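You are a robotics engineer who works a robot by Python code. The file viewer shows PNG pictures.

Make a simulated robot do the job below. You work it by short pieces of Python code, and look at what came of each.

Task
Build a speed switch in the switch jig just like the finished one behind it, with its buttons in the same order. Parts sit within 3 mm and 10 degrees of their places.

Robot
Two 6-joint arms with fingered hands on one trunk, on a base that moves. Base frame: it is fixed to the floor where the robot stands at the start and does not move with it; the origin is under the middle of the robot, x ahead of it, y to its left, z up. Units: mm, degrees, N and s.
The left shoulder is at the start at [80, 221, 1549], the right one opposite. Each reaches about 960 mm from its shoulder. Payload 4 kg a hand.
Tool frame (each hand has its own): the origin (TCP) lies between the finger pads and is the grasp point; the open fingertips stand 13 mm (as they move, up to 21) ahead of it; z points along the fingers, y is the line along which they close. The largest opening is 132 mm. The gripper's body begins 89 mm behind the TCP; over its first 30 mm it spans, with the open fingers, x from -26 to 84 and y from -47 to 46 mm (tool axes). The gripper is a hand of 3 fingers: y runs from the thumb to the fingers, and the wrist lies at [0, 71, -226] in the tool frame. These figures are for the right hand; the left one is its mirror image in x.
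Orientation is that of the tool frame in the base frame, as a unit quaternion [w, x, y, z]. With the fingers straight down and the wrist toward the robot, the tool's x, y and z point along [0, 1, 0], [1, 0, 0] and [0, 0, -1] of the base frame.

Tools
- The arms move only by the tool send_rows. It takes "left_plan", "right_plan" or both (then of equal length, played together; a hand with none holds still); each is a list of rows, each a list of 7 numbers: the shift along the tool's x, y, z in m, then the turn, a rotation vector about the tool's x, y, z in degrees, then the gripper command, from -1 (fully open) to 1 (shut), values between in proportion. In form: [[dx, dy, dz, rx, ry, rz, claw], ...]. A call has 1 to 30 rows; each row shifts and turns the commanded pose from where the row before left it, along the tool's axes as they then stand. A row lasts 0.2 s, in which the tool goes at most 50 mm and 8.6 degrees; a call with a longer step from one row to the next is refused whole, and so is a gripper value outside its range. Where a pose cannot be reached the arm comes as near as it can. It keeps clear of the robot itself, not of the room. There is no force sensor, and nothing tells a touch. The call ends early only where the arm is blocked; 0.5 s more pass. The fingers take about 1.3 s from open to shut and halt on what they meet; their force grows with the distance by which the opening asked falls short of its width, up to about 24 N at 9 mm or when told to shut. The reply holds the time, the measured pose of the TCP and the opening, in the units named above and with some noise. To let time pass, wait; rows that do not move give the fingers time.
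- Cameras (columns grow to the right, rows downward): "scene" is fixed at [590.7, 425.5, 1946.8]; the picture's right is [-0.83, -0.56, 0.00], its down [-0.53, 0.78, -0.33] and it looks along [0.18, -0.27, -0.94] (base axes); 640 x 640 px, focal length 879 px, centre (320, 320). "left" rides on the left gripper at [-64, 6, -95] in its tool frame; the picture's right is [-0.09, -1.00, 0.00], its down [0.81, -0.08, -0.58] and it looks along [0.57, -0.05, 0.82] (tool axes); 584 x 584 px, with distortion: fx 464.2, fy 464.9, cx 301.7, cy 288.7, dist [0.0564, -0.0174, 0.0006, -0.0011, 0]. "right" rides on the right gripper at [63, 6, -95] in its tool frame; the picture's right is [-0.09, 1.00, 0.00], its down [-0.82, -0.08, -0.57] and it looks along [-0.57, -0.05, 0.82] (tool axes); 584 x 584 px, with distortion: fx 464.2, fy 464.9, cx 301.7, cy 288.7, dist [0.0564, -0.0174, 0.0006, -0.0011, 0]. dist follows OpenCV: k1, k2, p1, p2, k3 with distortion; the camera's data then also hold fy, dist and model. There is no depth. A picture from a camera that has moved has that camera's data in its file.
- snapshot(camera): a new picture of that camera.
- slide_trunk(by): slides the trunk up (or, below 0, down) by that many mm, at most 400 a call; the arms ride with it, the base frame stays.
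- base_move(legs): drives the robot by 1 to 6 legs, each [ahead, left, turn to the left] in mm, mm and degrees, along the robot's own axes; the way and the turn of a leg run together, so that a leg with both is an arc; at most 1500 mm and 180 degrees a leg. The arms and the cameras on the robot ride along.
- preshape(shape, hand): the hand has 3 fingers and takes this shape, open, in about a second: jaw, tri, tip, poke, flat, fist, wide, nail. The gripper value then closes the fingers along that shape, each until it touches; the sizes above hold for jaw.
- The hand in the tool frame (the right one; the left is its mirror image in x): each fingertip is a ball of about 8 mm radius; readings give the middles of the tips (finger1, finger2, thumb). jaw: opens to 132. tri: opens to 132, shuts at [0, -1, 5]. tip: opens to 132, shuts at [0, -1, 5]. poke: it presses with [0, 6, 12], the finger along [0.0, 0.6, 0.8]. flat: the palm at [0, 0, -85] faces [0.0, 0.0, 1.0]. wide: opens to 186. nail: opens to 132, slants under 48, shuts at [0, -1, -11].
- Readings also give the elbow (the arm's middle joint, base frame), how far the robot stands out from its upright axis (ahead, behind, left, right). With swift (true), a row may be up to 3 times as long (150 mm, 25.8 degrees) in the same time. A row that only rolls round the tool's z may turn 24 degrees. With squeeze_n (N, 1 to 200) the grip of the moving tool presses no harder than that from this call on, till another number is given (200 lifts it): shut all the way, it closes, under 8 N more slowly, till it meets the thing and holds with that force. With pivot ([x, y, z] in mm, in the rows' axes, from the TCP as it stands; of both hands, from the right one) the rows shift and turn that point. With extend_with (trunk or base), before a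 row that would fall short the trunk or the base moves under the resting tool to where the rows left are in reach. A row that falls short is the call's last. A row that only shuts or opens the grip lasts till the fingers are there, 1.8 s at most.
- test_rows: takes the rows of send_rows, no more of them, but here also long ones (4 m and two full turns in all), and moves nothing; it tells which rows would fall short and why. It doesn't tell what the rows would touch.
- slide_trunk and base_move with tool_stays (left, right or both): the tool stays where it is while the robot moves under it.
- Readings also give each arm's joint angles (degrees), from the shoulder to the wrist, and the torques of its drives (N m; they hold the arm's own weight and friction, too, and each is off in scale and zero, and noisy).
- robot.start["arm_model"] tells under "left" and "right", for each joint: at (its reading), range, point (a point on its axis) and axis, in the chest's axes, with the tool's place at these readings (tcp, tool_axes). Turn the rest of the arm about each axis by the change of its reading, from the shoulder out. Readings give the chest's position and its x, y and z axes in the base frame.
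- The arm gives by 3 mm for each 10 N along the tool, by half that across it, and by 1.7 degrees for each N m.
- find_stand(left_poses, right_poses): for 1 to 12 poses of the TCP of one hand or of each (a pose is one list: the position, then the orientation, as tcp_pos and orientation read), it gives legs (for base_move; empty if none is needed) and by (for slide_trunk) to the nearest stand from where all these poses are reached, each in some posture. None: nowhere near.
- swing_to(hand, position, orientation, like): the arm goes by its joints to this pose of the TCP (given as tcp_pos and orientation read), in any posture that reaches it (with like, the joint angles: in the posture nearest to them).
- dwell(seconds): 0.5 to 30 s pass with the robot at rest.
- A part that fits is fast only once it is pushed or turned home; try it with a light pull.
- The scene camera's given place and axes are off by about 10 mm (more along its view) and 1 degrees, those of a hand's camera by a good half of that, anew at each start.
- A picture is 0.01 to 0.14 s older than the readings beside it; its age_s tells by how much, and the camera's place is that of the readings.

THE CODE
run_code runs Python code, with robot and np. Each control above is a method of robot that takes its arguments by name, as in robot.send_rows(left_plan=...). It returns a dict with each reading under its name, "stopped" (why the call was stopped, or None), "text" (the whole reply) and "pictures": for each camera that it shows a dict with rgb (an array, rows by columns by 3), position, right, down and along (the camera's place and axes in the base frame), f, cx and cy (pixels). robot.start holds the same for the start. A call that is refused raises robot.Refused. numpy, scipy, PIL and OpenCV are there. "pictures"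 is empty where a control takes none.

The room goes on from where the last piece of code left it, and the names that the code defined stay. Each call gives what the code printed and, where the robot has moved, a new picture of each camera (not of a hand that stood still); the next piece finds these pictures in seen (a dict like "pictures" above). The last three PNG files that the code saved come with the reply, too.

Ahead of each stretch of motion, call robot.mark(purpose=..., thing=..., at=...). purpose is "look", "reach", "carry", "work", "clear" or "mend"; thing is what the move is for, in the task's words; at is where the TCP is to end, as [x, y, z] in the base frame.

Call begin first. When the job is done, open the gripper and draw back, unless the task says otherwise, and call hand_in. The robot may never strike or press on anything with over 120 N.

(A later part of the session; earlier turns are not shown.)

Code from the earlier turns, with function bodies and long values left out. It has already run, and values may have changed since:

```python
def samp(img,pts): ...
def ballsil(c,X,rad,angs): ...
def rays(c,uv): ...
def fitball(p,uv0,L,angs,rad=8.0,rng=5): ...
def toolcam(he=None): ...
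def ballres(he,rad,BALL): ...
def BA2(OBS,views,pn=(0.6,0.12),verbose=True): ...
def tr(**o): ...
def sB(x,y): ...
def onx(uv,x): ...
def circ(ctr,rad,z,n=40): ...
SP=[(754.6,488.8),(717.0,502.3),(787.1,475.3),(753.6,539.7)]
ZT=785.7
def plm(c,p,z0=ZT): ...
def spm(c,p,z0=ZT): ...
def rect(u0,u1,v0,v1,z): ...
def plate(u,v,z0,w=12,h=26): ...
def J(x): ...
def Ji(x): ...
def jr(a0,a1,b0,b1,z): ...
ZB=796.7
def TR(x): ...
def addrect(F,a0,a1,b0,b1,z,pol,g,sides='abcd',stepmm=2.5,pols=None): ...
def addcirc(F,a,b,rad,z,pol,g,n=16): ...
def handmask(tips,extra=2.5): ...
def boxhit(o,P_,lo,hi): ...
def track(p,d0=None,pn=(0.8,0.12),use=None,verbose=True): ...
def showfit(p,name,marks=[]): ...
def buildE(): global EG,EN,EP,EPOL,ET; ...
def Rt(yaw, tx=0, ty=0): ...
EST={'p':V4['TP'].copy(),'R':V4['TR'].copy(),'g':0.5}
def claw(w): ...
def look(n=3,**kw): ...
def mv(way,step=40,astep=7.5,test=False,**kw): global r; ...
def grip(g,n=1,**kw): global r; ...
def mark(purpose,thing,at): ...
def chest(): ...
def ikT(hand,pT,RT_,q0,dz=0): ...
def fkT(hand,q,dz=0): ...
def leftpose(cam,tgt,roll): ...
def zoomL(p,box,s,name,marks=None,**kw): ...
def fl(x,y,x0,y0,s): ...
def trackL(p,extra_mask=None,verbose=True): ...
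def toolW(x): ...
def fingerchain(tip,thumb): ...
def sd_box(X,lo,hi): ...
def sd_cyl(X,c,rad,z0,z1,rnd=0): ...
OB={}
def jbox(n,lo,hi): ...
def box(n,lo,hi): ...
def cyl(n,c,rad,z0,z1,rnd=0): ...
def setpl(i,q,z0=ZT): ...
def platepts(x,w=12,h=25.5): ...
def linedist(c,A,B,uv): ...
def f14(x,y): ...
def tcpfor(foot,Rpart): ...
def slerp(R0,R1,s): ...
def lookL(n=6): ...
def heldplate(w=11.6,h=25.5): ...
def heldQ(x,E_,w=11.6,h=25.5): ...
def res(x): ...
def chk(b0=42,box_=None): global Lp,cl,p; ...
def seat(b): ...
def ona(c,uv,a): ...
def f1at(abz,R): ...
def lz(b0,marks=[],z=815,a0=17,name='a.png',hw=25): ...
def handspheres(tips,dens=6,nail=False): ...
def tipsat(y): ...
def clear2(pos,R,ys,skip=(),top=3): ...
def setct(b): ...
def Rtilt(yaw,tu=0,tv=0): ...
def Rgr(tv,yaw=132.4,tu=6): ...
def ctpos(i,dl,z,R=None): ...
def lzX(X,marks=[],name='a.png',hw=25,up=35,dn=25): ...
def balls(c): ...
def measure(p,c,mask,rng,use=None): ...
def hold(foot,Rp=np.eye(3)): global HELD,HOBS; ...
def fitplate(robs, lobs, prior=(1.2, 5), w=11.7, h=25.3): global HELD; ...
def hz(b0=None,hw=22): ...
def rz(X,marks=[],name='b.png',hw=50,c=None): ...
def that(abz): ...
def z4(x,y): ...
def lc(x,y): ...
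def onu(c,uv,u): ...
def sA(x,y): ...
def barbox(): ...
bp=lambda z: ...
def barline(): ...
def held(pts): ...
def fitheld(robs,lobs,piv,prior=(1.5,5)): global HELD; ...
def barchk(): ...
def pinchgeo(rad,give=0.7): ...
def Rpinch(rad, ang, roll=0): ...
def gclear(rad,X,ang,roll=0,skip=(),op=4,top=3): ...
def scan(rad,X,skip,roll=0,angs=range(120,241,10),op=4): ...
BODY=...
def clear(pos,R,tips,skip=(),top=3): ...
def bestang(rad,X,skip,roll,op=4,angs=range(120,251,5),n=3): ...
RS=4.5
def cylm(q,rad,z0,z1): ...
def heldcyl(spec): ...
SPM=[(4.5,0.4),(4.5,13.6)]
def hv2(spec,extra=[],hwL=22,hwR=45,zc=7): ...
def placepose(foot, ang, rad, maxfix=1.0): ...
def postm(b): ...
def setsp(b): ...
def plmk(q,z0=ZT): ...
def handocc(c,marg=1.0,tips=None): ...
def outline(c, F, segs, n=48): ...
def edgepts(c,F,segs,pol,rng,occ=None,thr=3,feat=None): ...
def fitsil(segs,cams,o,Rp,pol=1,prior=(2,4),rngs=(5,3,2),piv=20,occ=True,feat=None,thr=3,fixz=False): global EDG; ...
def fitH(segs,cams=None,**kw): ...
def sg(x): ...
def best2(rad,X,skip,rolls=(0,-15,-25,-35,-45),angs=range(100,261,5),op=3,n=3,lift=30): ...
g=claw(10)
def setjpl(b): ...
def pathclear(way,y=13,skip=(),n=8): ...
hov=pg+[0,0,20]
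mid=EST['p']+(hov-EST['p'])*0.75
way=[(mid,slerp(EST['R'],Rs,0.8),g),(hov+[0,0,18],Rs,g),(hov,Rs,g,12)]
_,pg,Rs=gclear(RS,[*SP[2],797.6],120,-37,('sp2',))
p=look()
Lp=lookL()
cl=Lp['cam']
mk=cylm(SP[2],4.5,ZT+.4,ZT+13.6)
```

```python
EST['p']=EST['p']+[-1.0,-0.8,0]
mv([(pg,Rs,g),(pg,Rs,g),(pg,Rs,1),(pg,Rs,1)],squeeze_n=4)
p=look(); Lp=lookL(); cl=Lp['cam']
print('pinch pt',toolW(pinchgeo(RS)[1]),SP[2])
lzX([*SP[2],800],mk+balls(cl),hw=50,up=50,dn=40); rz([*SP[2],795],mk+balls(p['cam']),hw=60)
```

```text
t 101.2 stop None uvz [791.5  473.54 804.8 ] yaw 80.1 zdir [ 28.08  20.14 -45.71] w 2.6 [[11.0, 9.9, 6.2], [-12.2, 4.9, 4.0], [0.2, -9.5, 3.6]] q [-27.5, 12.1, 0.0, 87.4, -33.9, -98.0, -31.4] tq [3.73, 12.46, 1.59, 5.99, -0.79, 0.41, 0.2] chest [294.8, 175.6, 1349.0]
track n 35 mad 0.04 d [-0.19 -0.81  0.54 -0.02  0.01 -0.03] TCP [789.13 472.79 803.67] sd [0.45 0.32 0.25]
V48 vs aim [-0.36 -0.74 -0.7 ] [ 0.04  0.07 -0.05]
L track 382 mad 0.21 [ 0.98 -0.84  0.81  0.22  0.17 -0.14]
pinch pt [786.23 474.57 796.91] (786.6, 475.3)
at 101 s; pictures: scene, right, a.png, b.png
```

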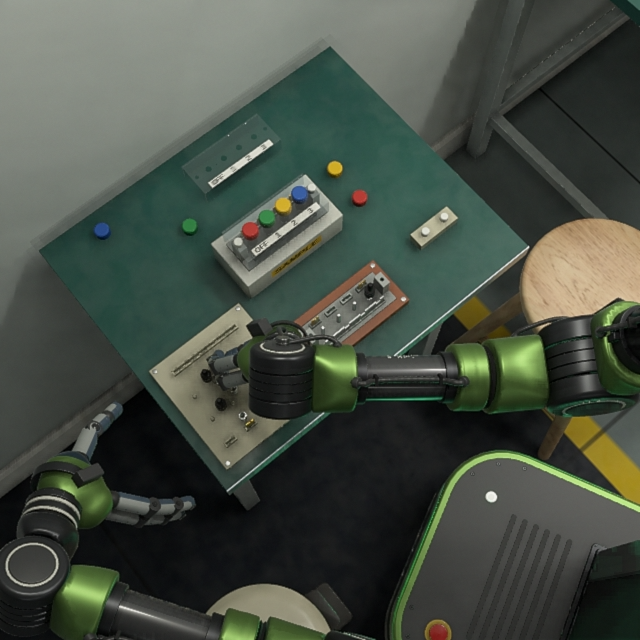

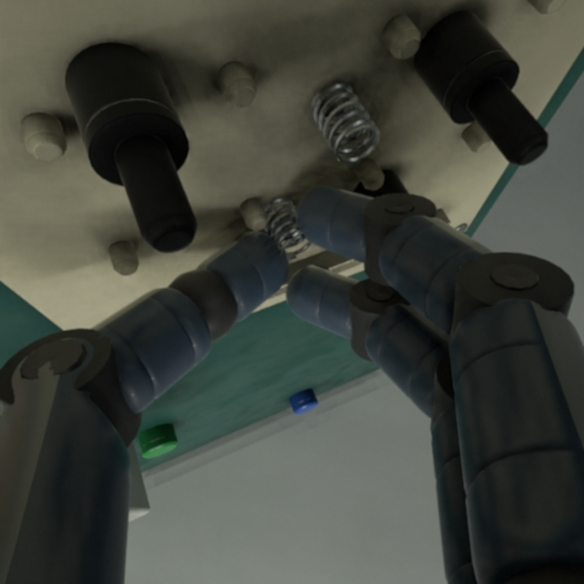

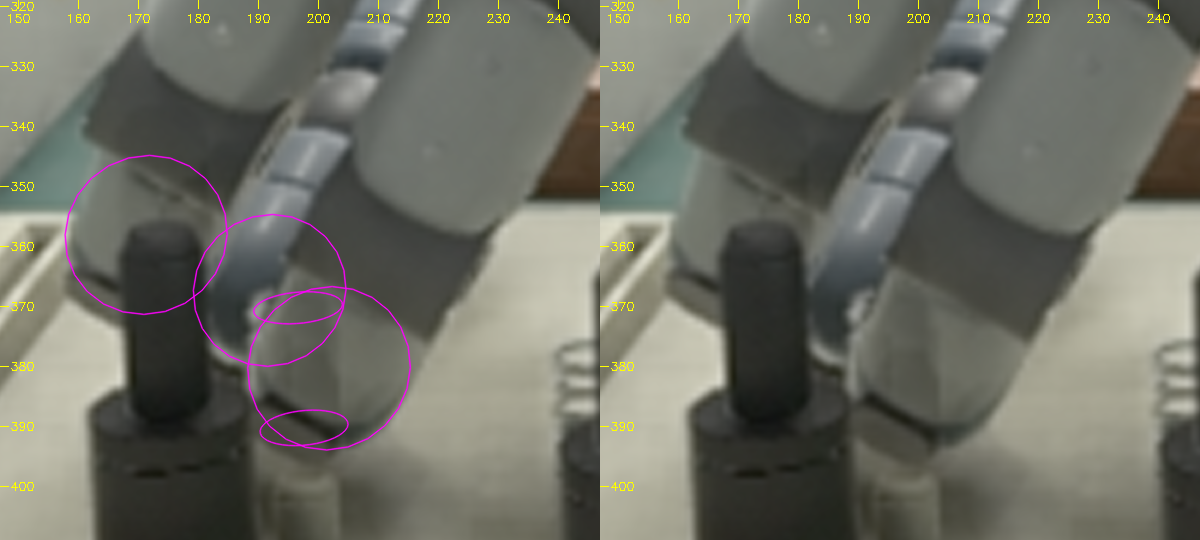

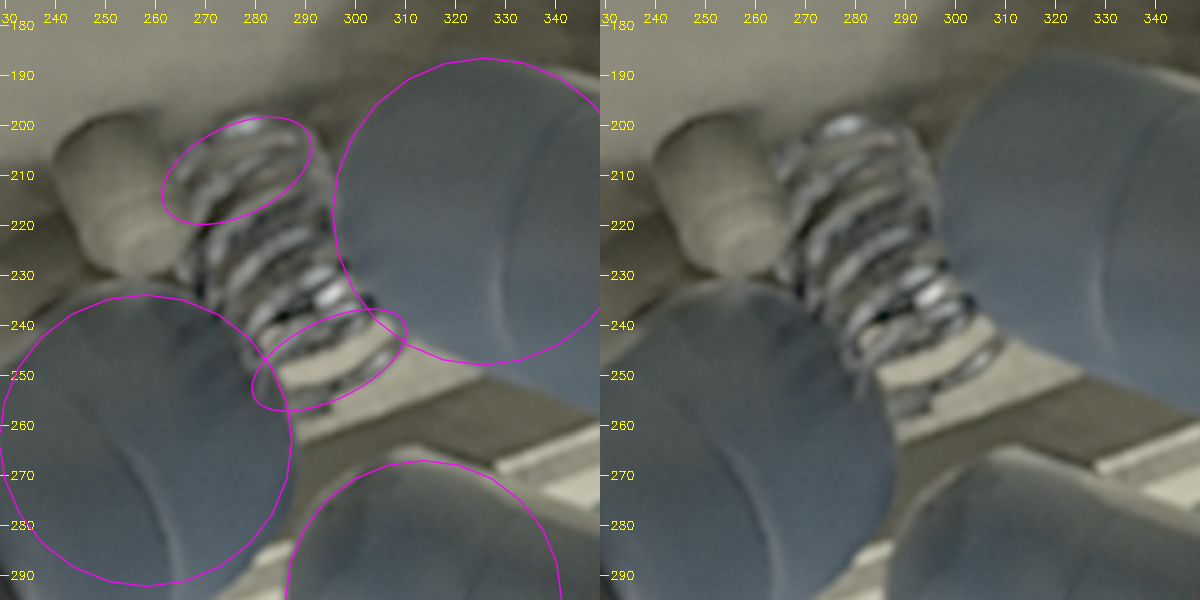

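```python
hold([SP[2][0]+0.1,SP[2][1]+0.3,ZT]); OB.pop('sp2')
pp,Rp_=placepose(J((0.2,-14,828)),175,RS,0.0)
p0=EST['p'].copy(); R0=EST['R'].copy()
up=p0+[0,0,55]
way=[(p0+[0,0,10],R0,1,10),(up+[0,0,-18],R0,1,22),(up+[-8,-25,2],slerp(R0,Rp_,0.15),1),(pp+[3,22,14],Rp_,1),(pp+[0,4,7],Rp_,1),(pp,Rp_,1)]
print(pathclear(way,y=10,skip=('tray',)),clear(pp+[0,0,-9],Rp_,tipsat(13),('post-14',)))
mark('carry','spring',pp+[0,0,-10])
mv(way)
p=look(); Lp=lookL(); cl=Lp['cam']
print(Ji(held([0,0,0])),Ji(held([0,0,14])))
hv2(SPM,postm(-14),hwL=25,hwR=55)
```

```text
[(1.9, 'peg11'), (9.1, 'peg11'), (18.5, 'pls3'), (14.8, 'pillarL'), (16.5, 'post-14'), (10.6, 'post-14')] [(4.0, 'jbar'), (7.0, 'jct-42'), (11.9, 'jplb-42')]
t 104.5 stop None uvz [748.07 289.59 848.7 ] yaw 135.1 zdir [ -0.34  34.65 -45.64] w 2.6 [[11.0, 9.9, 6.2], [-12.3, 6.2, 3.4], [0.2, -9.5, 3.6]] q [7.8, -10.2, 0.0, 120.0, 0.0, -76.1, -116.5] tq [3.05, 6.71, 1.18, 5.28, -0.21, 0.85, 0.27] chest [292.9, 174.8, 1349.0]
track n 376 mad 0.42 d [ 0.09 -0.3   1.39 -0.07  0.07  0.1 ] TCP [747.98 289.56 848.62] sd [0.13 0.07 0.17]
V49 vs aim [ 3.89 -1.02  2.65] [-0.04  0.02  0.21]
L track 522 mad 0.24 [ 0.59 -0.88  1.22  0.25  0.18 -0.11]
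[  4.07 -15.08 830.65] [  4.08 -15.07 844.65]
at 105 s; pictures: scene, right, a.png, b.png
```

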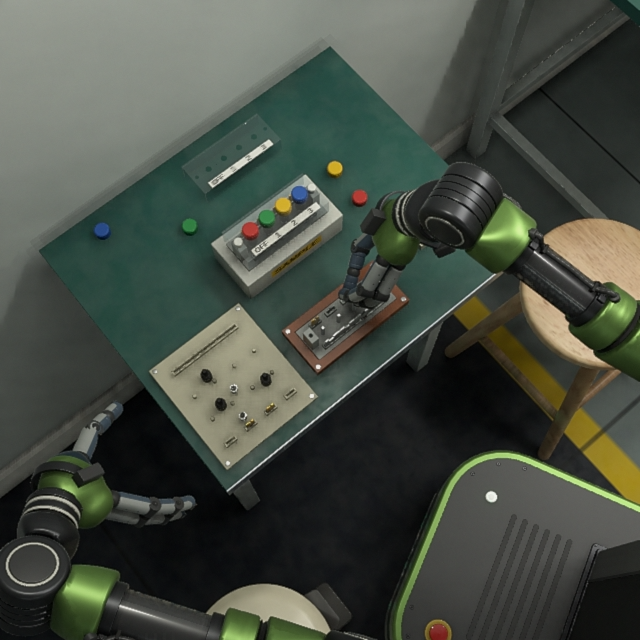

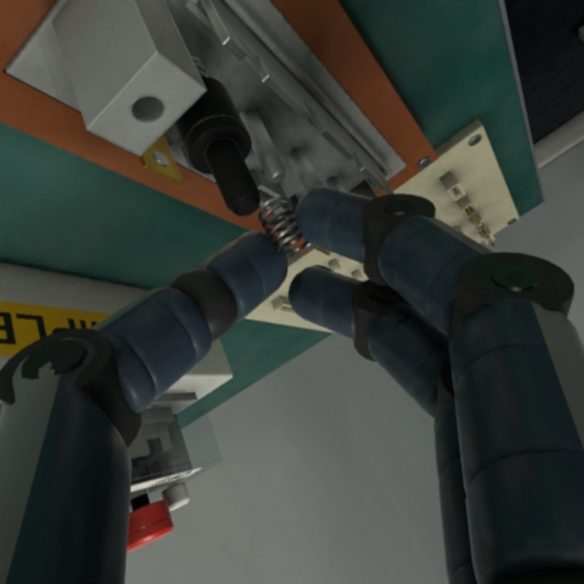

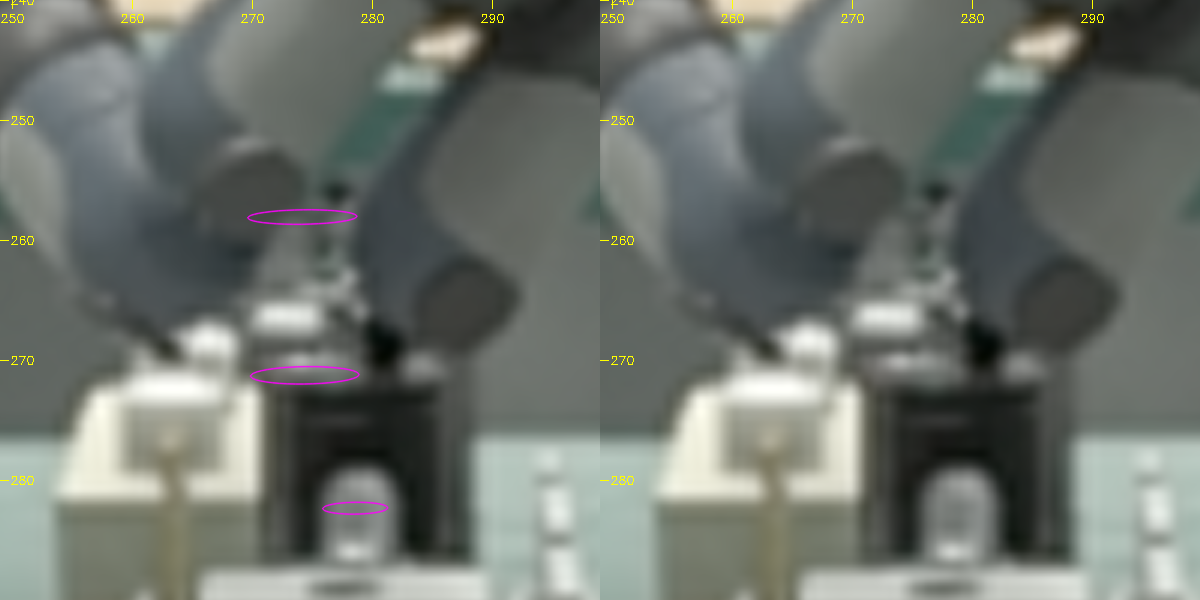

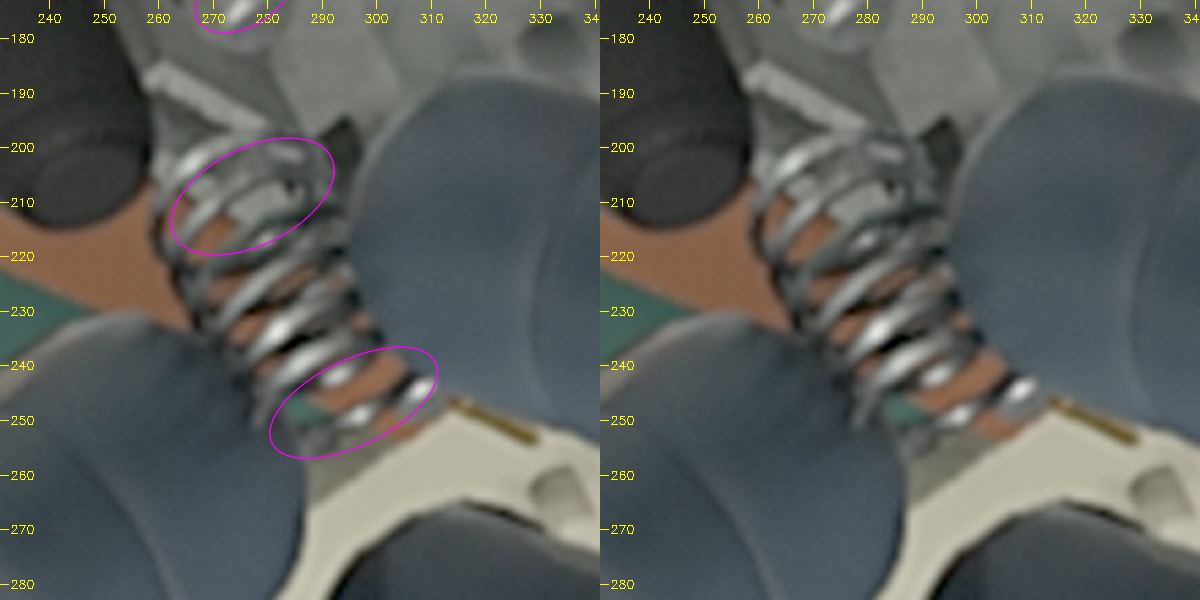

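```python
fitheld([((0,0,0.4),(274.8,207.8)),((0,0,13.6),(295.3,245.3))],[],(0,0,11),prior=(0.7,4))
print(Ji(held([0,0,0])),Ji(held([0,0,14])))
pp,Rp_=placepose(J((0.2,-14,825)),175,RS,0.7)
mv([(pp,Rp_,1,5)])
p=look(); Lp=lookL(); cl=Lp['cam']
print(Ji(held([0,0,0])),Ji(held([0,0,14])))
hv2(SPM,postm(-14),hwL=25,hwR=55)
```

```text
fit [ 0.41 -0.22  0.17 -2.46  0.84 -0.  ] [ 0.2  0.1 -0.1  0.1  0.6 -0.3  0.2 -0.6  0.2 -0. ]
[  4.31 -15.75 830.25] [  3.94 -15.23 844.23]
t 105.4 stop None uvz [744.41 290.71 841.2 ] yaw 135.4 zdir [ -1.34  35.63 -44.86] w 2.6 [[11.0, 9.9, 6.2], [-12.3, 6.2, 3.4], [0.2, -9.5, 3.6]] q [8.5, -10.5, 0.0, 118.9, 1.8, -75.4, -116.7] tq [2.83, 5.59, 1.31, 5.66, -0.01, 0.73, 0.37] chest [292.9, 174.8, 1349.0]
track n 362 mad 0.42 d [ 1.87  0.23  1.85 -0.05 -0.01  0.08] TCP [745.07 290.44 841.85] sd [0.12 0.07 0.15]
V50 vs aim [ 0.87 -0.35 -1.49] [-0.23 -0.08  0.18]
L track 521 mad 0.26 [ 0.72 -0.83  0.97  0.24  0.17 -0.1 ]
[  1.1  -14.44 823.51] [  0.97 -14.23 837.51]
at 105 s; pictures: scene, right, a.png, b.png
```

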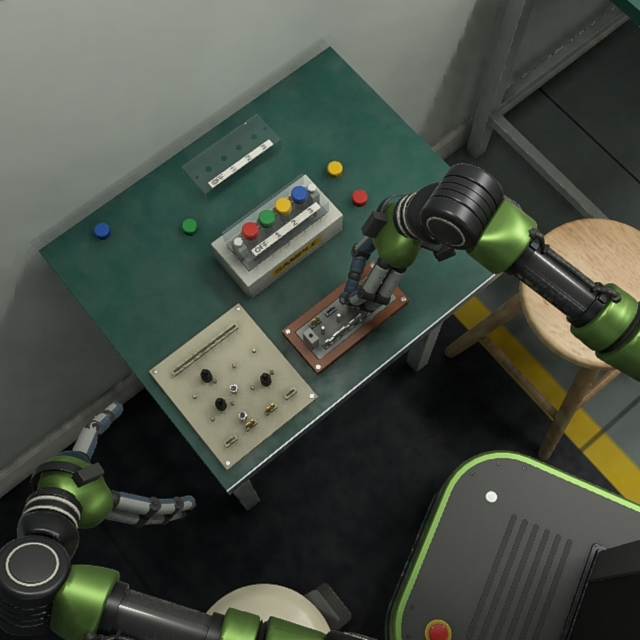

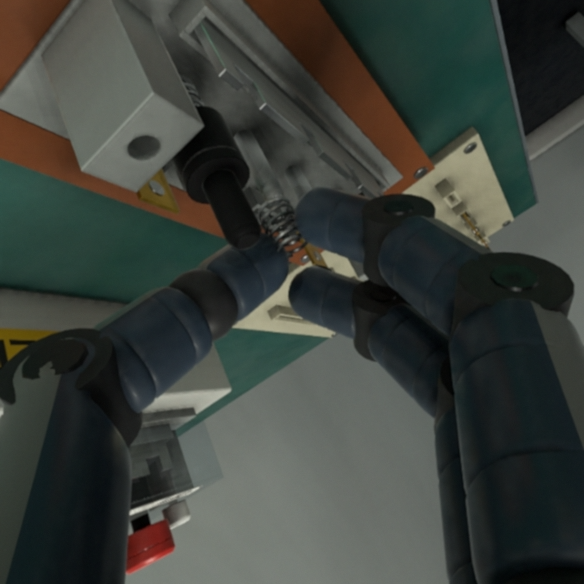

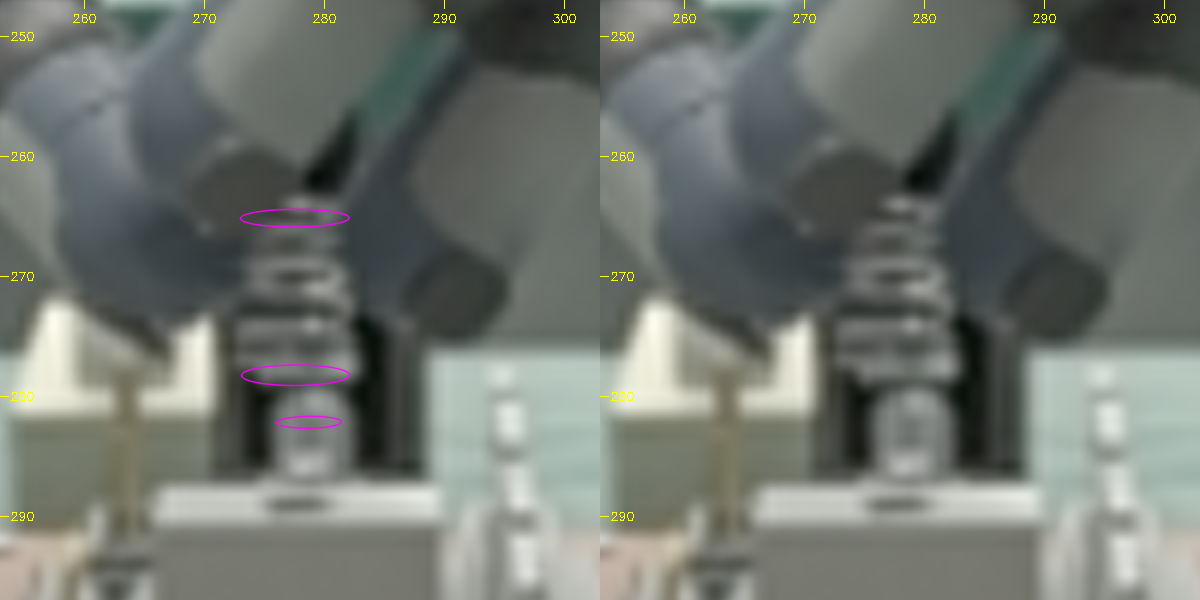

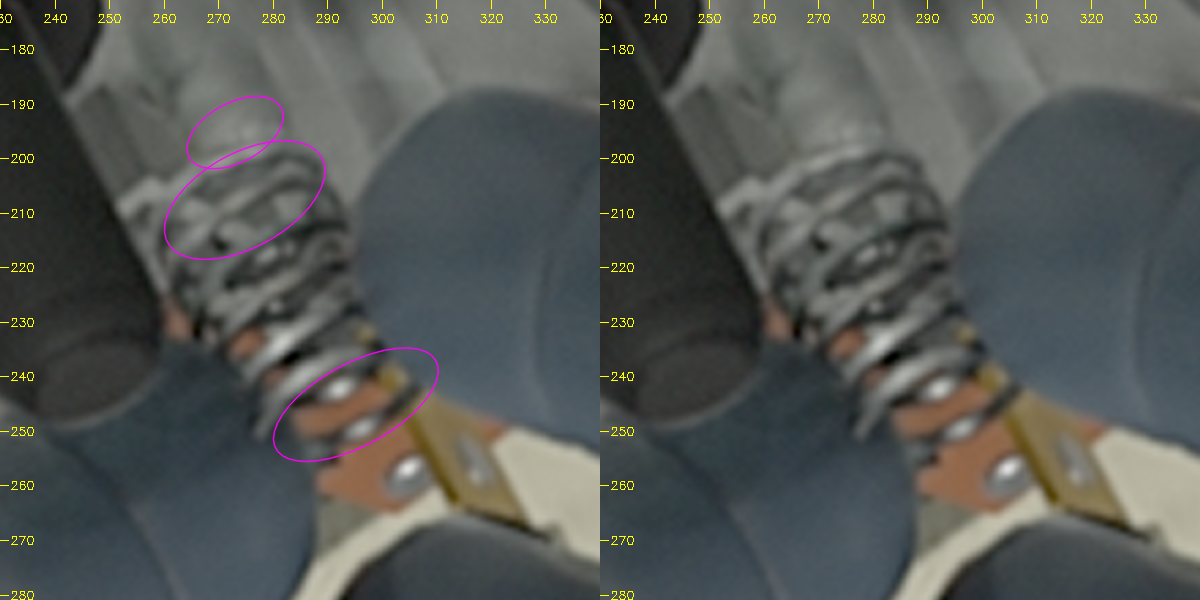

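```python
d=J((0.1,-14,817.8))-held([0,0,0])
mv([(EST['p']+d,EST['R'],1,3)])
p=look(); Lp=lookL(); cl=Lp['cam']
print(Ji(held([0,0,0])),Ji(held([0,0,14])),clear(EST['p'],EST['R'],tipsat(13),('post-14',)))
hv2(SPM,postm(-14),hwL=25,hwR=55)
```

```text
t 106.2 stop None uvz [744.08 291.13 836.3 ] yaw 135.5 zdir [ -1.4  35.7 -44.8] w 1.9 [[11.0, 9.9, 6.2], [-12.3, 6.2, 3.4], [0.2, -9.5, 3.6]] q [8.3, -10.8, 0.0, 118.3, 1.7, -74.5, -116.5] tq [2.53, 5.42, 0.78, 5.86, -0.06, 0.75, 0.34] chest [292.9, 174.8, 1349.0]
track n 367 mad 0.42 d [ 1.12  1.09  1.24 -0.06  0.04  0.25] TCP [743.93 291.73 836.68] sd [0.11 0.07 0.14]
V51 vs aim [-0.14  0.86  0.54] [0.1  0.16 0.08]
L track 516 mad 0.26 [ 0.75 -0.79  1.05  0.25  0.17 -0.1 ]
[ -0.08 -13.12 818.35] [ -0.18 -12.93 832.35] [(4.1, 'jbar'), (7.0, 'jct-42'), (12.1, 'post14')]
at 106 s; pictures: scene, right, a.png, b.png
```

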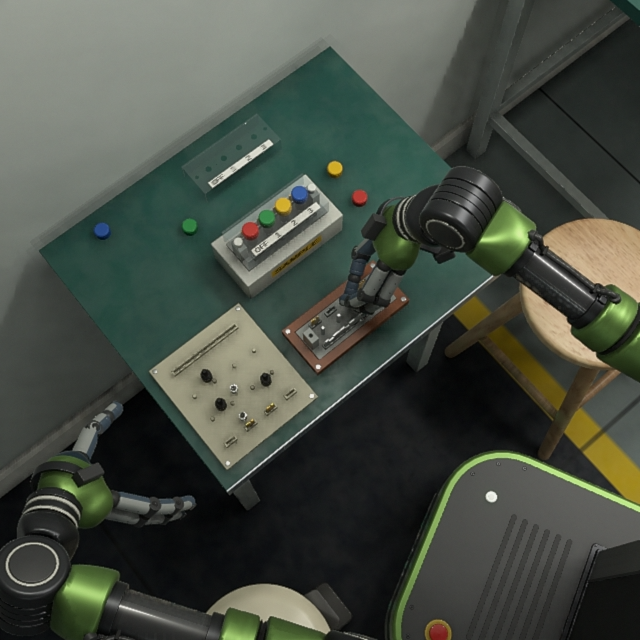

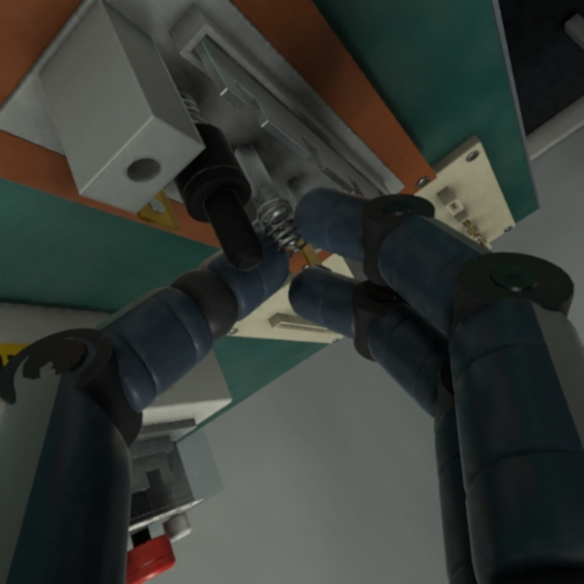

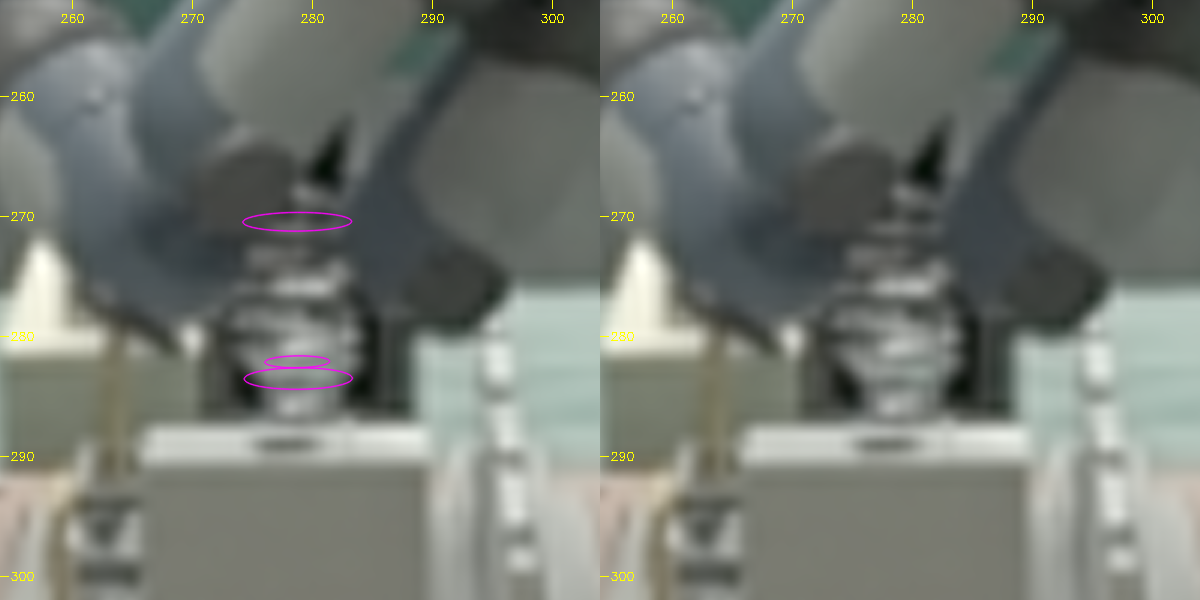

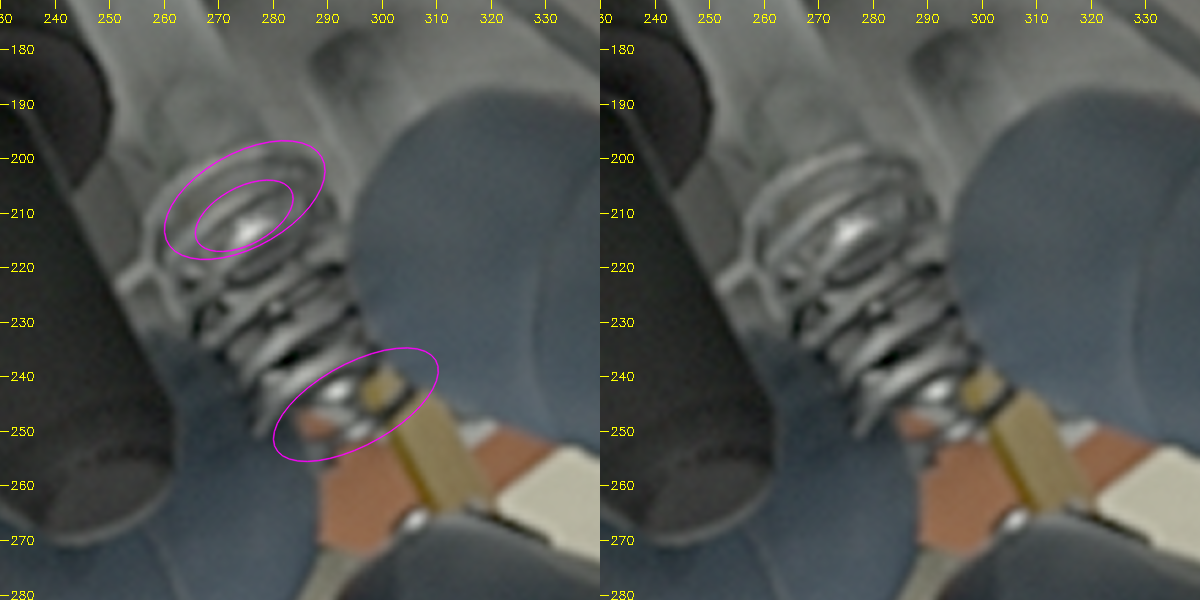

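```python
p0=EST['p']+[0,-0.5,-1.5]; R0=EST['R'].copy(); g=claw(10)
mark('clear','spring',p0+[0,0,28])
mv([(p0,R0,1),(p0,R0,1),(p0,R0,g),(p0,R0,g),(p0+[0,0,.5],R0,g),(p0+[0,1,10],R0,g),(p0+[0,3,28],R0,g)])
p=look(); Lp=lookL(); cl=Lp['cam']
mk=postm(-14)+[J(circ((0,-14),4.5,ZB+14))]
lz(-14,mk,a0=0,hw=30); rz(J((0,-14,810)),mk,hw=60)
```

```text
t 108.6 stop None uvz [742.17 293.7  863.4 ] yaw 135.3 zdir [ -1.22  35.69 -44.81] w 10.6 [[12.1, 12.4, 5.2], [-11.9, 12.8, 5.5], [-0.4, -14.0, 3.8]] q [7.7, -9.8, 0.0, 121.9, 1.2, -79.0, -115.8] tq [2.79, 6.08, 1.53, 6.31, 0.0, 0.7, 0.22] chest [292.9, 174.9, 1349.0]
track n 432 mad 0.51 d [-0.22  0.66 -0.3  -0.05  0.08  0.08] TCP [743.64 294.54 860.5 ] sd [0.13 0.11 0.21]
V52 vs aim [-0.29  0.3  -2.68] [-0.04 -0.06 -0.11]
L track 520 mad 0.26 [ 0.85 -0.78  1.01  0.25  0.18 -0.1 ]
at 109 s; pictures: scene, right, a.png, b.png
```

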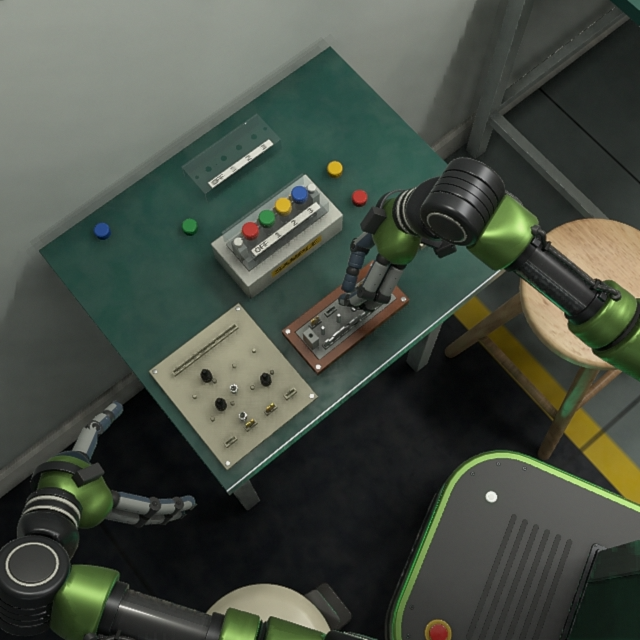

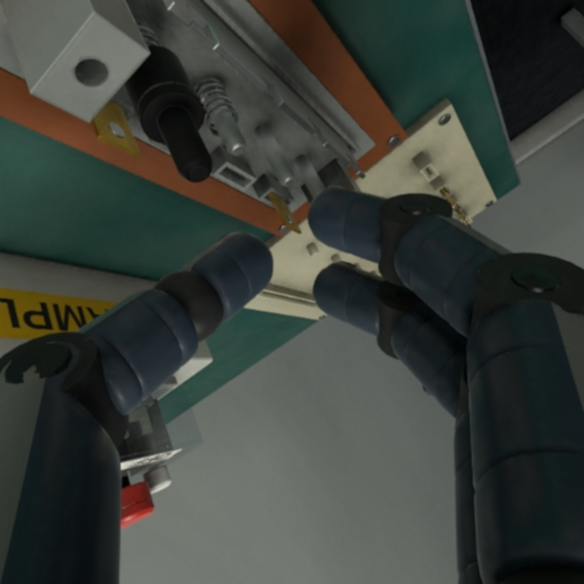

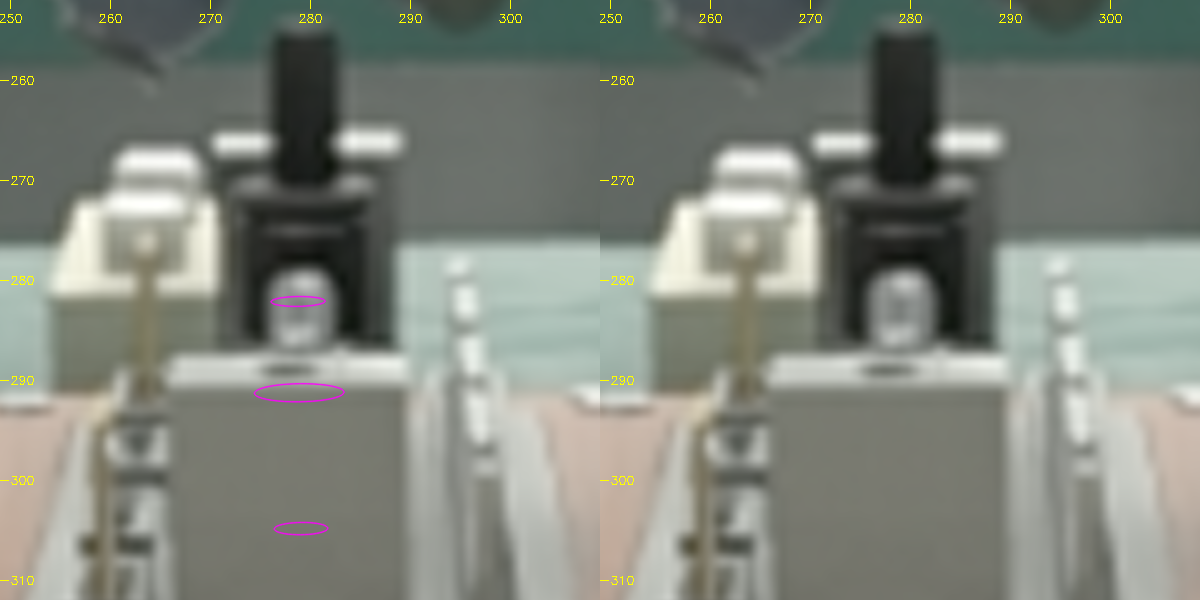

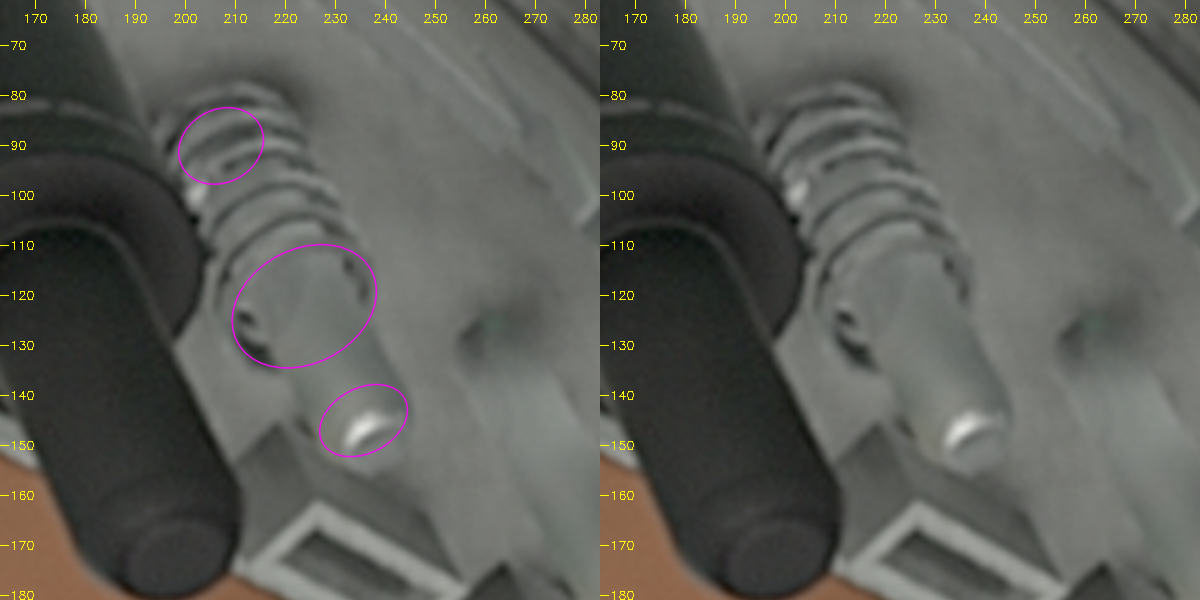

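```python
import linecache
setsp(-14)
ks=[k for k in linecache.cache if not k.startswith('/')]
print(len(ks),ks[:3])
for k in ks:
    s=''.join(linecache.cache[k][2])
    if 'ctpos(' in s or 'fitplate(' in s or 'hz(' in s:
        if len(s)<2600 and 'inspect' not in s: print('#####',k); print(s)
```

```text
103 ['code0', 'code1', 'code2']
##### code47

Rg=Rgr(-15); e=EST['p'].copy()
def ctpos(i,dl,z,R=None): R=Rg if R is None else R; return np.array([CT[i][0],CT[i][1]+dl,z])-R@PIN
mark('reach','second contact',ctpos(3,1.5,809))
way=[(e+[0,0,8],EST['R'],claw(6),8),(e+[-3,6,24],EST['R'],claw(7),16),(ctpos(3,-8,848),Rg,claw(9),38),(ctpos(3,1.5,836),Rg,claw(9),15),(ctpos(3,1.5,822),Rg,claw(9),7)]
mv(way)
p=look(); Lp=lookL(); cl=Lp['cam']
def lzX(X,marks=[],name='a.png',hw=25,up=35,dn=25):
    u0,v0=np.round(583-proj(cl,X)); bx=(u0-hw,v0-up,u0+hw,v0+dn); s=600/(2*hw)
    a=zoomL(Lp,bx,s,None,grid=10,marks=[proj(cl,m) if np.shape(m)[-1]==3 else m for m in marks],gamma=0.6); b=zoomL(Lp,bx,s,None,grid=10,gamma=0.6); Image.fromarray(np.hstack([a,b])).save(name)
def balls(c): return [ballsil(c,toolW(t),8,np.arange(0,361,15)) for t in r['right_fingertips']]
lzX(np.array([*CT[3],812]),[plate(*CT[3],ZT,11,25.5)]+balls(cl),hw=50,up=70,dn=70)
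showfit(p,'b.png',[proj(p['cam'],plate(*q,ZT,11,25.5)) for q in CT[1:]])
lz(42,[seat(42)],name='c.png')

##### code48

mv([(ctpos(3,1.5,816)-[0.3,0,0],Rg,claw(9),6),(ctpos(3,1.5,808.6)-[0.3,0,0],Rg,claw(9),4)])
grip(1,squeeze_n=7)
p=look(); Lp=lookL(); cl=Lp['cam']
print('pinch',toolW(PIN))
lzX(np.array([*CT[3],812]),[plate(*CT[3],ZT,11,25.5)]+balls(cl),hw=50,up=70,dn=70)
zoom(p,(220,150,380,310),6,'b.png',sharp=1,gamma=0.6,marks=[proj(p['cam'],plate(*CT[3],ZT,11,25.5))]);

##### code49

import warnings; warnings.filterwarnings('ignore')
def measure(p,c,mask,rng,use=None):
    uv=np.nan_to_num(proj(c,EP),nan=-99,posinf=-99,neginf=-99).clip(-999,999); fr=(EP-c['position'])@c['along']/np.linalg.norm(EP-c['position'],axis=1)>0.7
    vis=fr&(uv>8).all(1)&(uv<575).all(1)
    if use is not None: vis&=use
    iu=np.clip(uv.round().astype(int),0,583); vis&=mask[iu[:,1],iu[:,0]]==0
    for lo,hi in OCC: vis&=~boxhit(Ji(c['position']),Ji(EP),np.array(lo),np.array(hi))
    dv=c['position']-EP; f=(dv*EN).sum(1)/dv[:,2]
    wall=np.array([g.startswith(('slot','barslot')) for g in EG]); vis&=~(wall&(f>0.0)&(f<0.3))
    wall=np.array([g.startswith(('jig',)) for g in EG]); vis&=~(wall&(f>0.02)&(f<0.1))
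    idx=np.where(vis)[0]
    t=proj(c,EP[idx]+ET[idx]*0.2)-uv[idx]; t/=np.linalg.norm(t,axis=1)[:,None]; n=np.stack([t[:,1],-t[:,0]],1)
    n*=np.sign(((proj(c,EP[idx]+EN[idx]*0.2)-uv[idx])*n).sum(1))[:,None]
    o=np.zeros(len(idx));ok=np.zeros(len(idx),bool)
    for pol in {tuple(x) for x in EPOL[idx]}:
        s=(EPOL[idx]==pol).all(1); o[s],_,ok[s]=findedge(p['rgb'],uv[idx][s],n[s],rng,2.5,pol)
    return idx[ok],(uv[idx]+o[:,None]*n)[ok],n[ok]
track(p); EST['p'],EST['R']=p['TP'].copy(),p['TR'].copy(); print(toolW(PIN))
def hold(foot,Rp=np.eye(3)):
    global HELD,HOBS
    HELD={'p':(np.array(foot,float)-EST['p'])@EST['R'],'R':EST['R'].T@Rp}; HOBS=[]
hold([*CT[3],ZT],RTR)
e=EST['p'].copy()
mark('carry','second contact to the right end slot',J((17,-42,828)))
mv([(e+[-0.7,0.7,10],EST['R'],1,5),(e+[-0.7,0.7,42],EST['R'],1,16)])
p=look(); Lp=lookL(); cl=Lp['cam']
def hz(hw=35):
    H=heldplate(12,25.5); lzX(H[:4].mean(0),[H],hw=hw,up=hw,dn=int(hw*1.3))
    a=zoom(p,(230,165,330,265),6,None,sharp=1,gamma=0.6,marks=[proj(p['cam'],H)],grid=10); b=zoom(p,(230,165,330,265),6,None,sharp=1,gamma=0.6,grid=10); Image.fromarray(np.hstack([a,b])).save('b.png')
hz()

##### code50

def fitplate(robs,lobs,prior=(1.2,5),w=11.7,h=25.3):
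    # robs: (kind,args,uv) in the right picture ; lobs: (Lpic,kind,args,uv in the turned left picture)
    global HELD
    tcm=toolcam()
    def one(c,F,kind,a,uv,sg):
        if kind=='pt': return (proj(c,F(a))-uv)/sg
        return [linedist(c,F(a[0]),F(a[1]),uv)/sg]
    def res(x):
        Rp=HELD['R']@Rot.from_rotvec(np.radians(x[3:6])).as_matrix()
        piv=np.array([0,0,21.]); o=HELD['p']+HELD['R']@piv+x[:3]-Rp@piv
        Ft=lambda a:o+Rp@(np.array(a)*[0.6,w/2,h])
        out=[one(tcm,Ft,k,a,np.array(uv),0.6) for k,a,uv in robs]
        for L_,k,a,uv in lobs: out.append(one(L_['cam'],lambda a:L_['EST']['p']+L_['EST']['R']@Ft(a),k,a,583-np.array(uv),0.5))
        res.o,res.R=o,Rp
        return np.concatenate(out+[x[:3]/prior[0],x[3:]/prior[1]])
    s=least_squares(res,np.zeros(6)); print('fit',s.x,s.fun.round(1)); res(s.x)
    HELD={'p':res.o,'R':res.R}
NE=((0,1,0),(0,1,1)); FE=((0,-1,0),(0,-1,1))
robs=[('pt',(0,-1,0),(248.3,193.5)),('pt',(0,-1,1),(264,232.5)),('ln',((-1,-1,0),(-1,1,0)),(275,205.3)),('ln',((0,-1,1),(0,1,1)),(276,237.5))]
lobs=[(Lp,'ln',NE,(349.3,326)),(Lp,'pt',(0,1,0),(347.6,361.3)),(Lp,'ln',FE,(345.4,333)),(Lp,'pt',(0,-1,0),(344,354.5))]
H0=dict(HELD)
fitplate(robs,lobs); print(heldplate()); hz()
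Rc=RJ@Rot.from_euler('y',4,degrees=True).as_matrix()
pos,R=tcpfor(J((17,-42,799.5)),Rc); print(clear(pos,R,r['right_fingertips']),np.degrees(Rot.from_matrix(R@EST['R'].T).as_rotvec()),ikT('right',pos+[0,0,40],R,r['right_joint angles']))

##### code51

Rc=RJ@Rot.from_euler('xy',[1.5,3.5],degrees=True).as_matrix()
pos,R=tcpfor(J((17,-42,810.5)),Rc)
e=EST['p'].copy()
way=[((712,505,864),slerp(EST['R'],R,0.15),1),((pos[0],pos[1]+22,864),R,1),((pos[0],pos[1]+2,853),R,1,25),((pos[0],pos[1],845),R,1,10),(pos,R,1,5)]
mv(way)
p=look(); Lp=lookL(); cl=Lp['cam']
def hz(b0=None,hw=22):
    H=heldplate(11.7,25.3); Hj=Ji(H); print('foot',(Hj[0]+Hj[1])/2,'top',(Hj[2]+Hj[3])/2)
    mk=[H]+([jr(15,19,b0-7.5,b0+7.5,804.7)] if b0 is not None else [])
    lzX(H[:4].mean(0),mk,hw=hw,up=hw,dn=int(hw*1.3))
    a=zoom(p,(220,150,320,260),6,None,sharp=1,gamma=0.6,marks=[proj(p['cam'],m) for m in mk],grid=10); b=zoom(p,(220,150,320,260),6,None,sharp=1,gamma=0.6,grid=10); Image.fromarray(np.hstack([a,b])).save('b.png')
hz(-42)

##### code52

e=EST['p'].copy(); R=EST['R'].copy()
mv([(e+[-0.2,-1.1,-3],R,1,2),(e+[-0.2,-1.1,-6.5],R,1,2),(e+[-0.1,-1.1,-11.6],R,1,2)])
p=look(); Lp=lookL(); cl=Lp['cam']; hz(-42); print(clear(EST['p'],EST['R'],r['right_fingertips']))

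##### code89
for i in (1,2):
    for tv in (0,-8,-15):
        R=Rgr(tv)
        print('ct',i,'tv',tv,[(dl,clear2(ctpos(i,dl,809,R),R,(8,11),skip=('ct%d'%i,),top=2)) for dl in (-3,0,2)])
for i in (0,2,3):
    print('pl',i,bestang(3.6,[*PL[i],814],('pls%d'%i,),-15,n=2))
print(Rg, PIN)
at 109 s; pictures: none, as the robot has not moved
```

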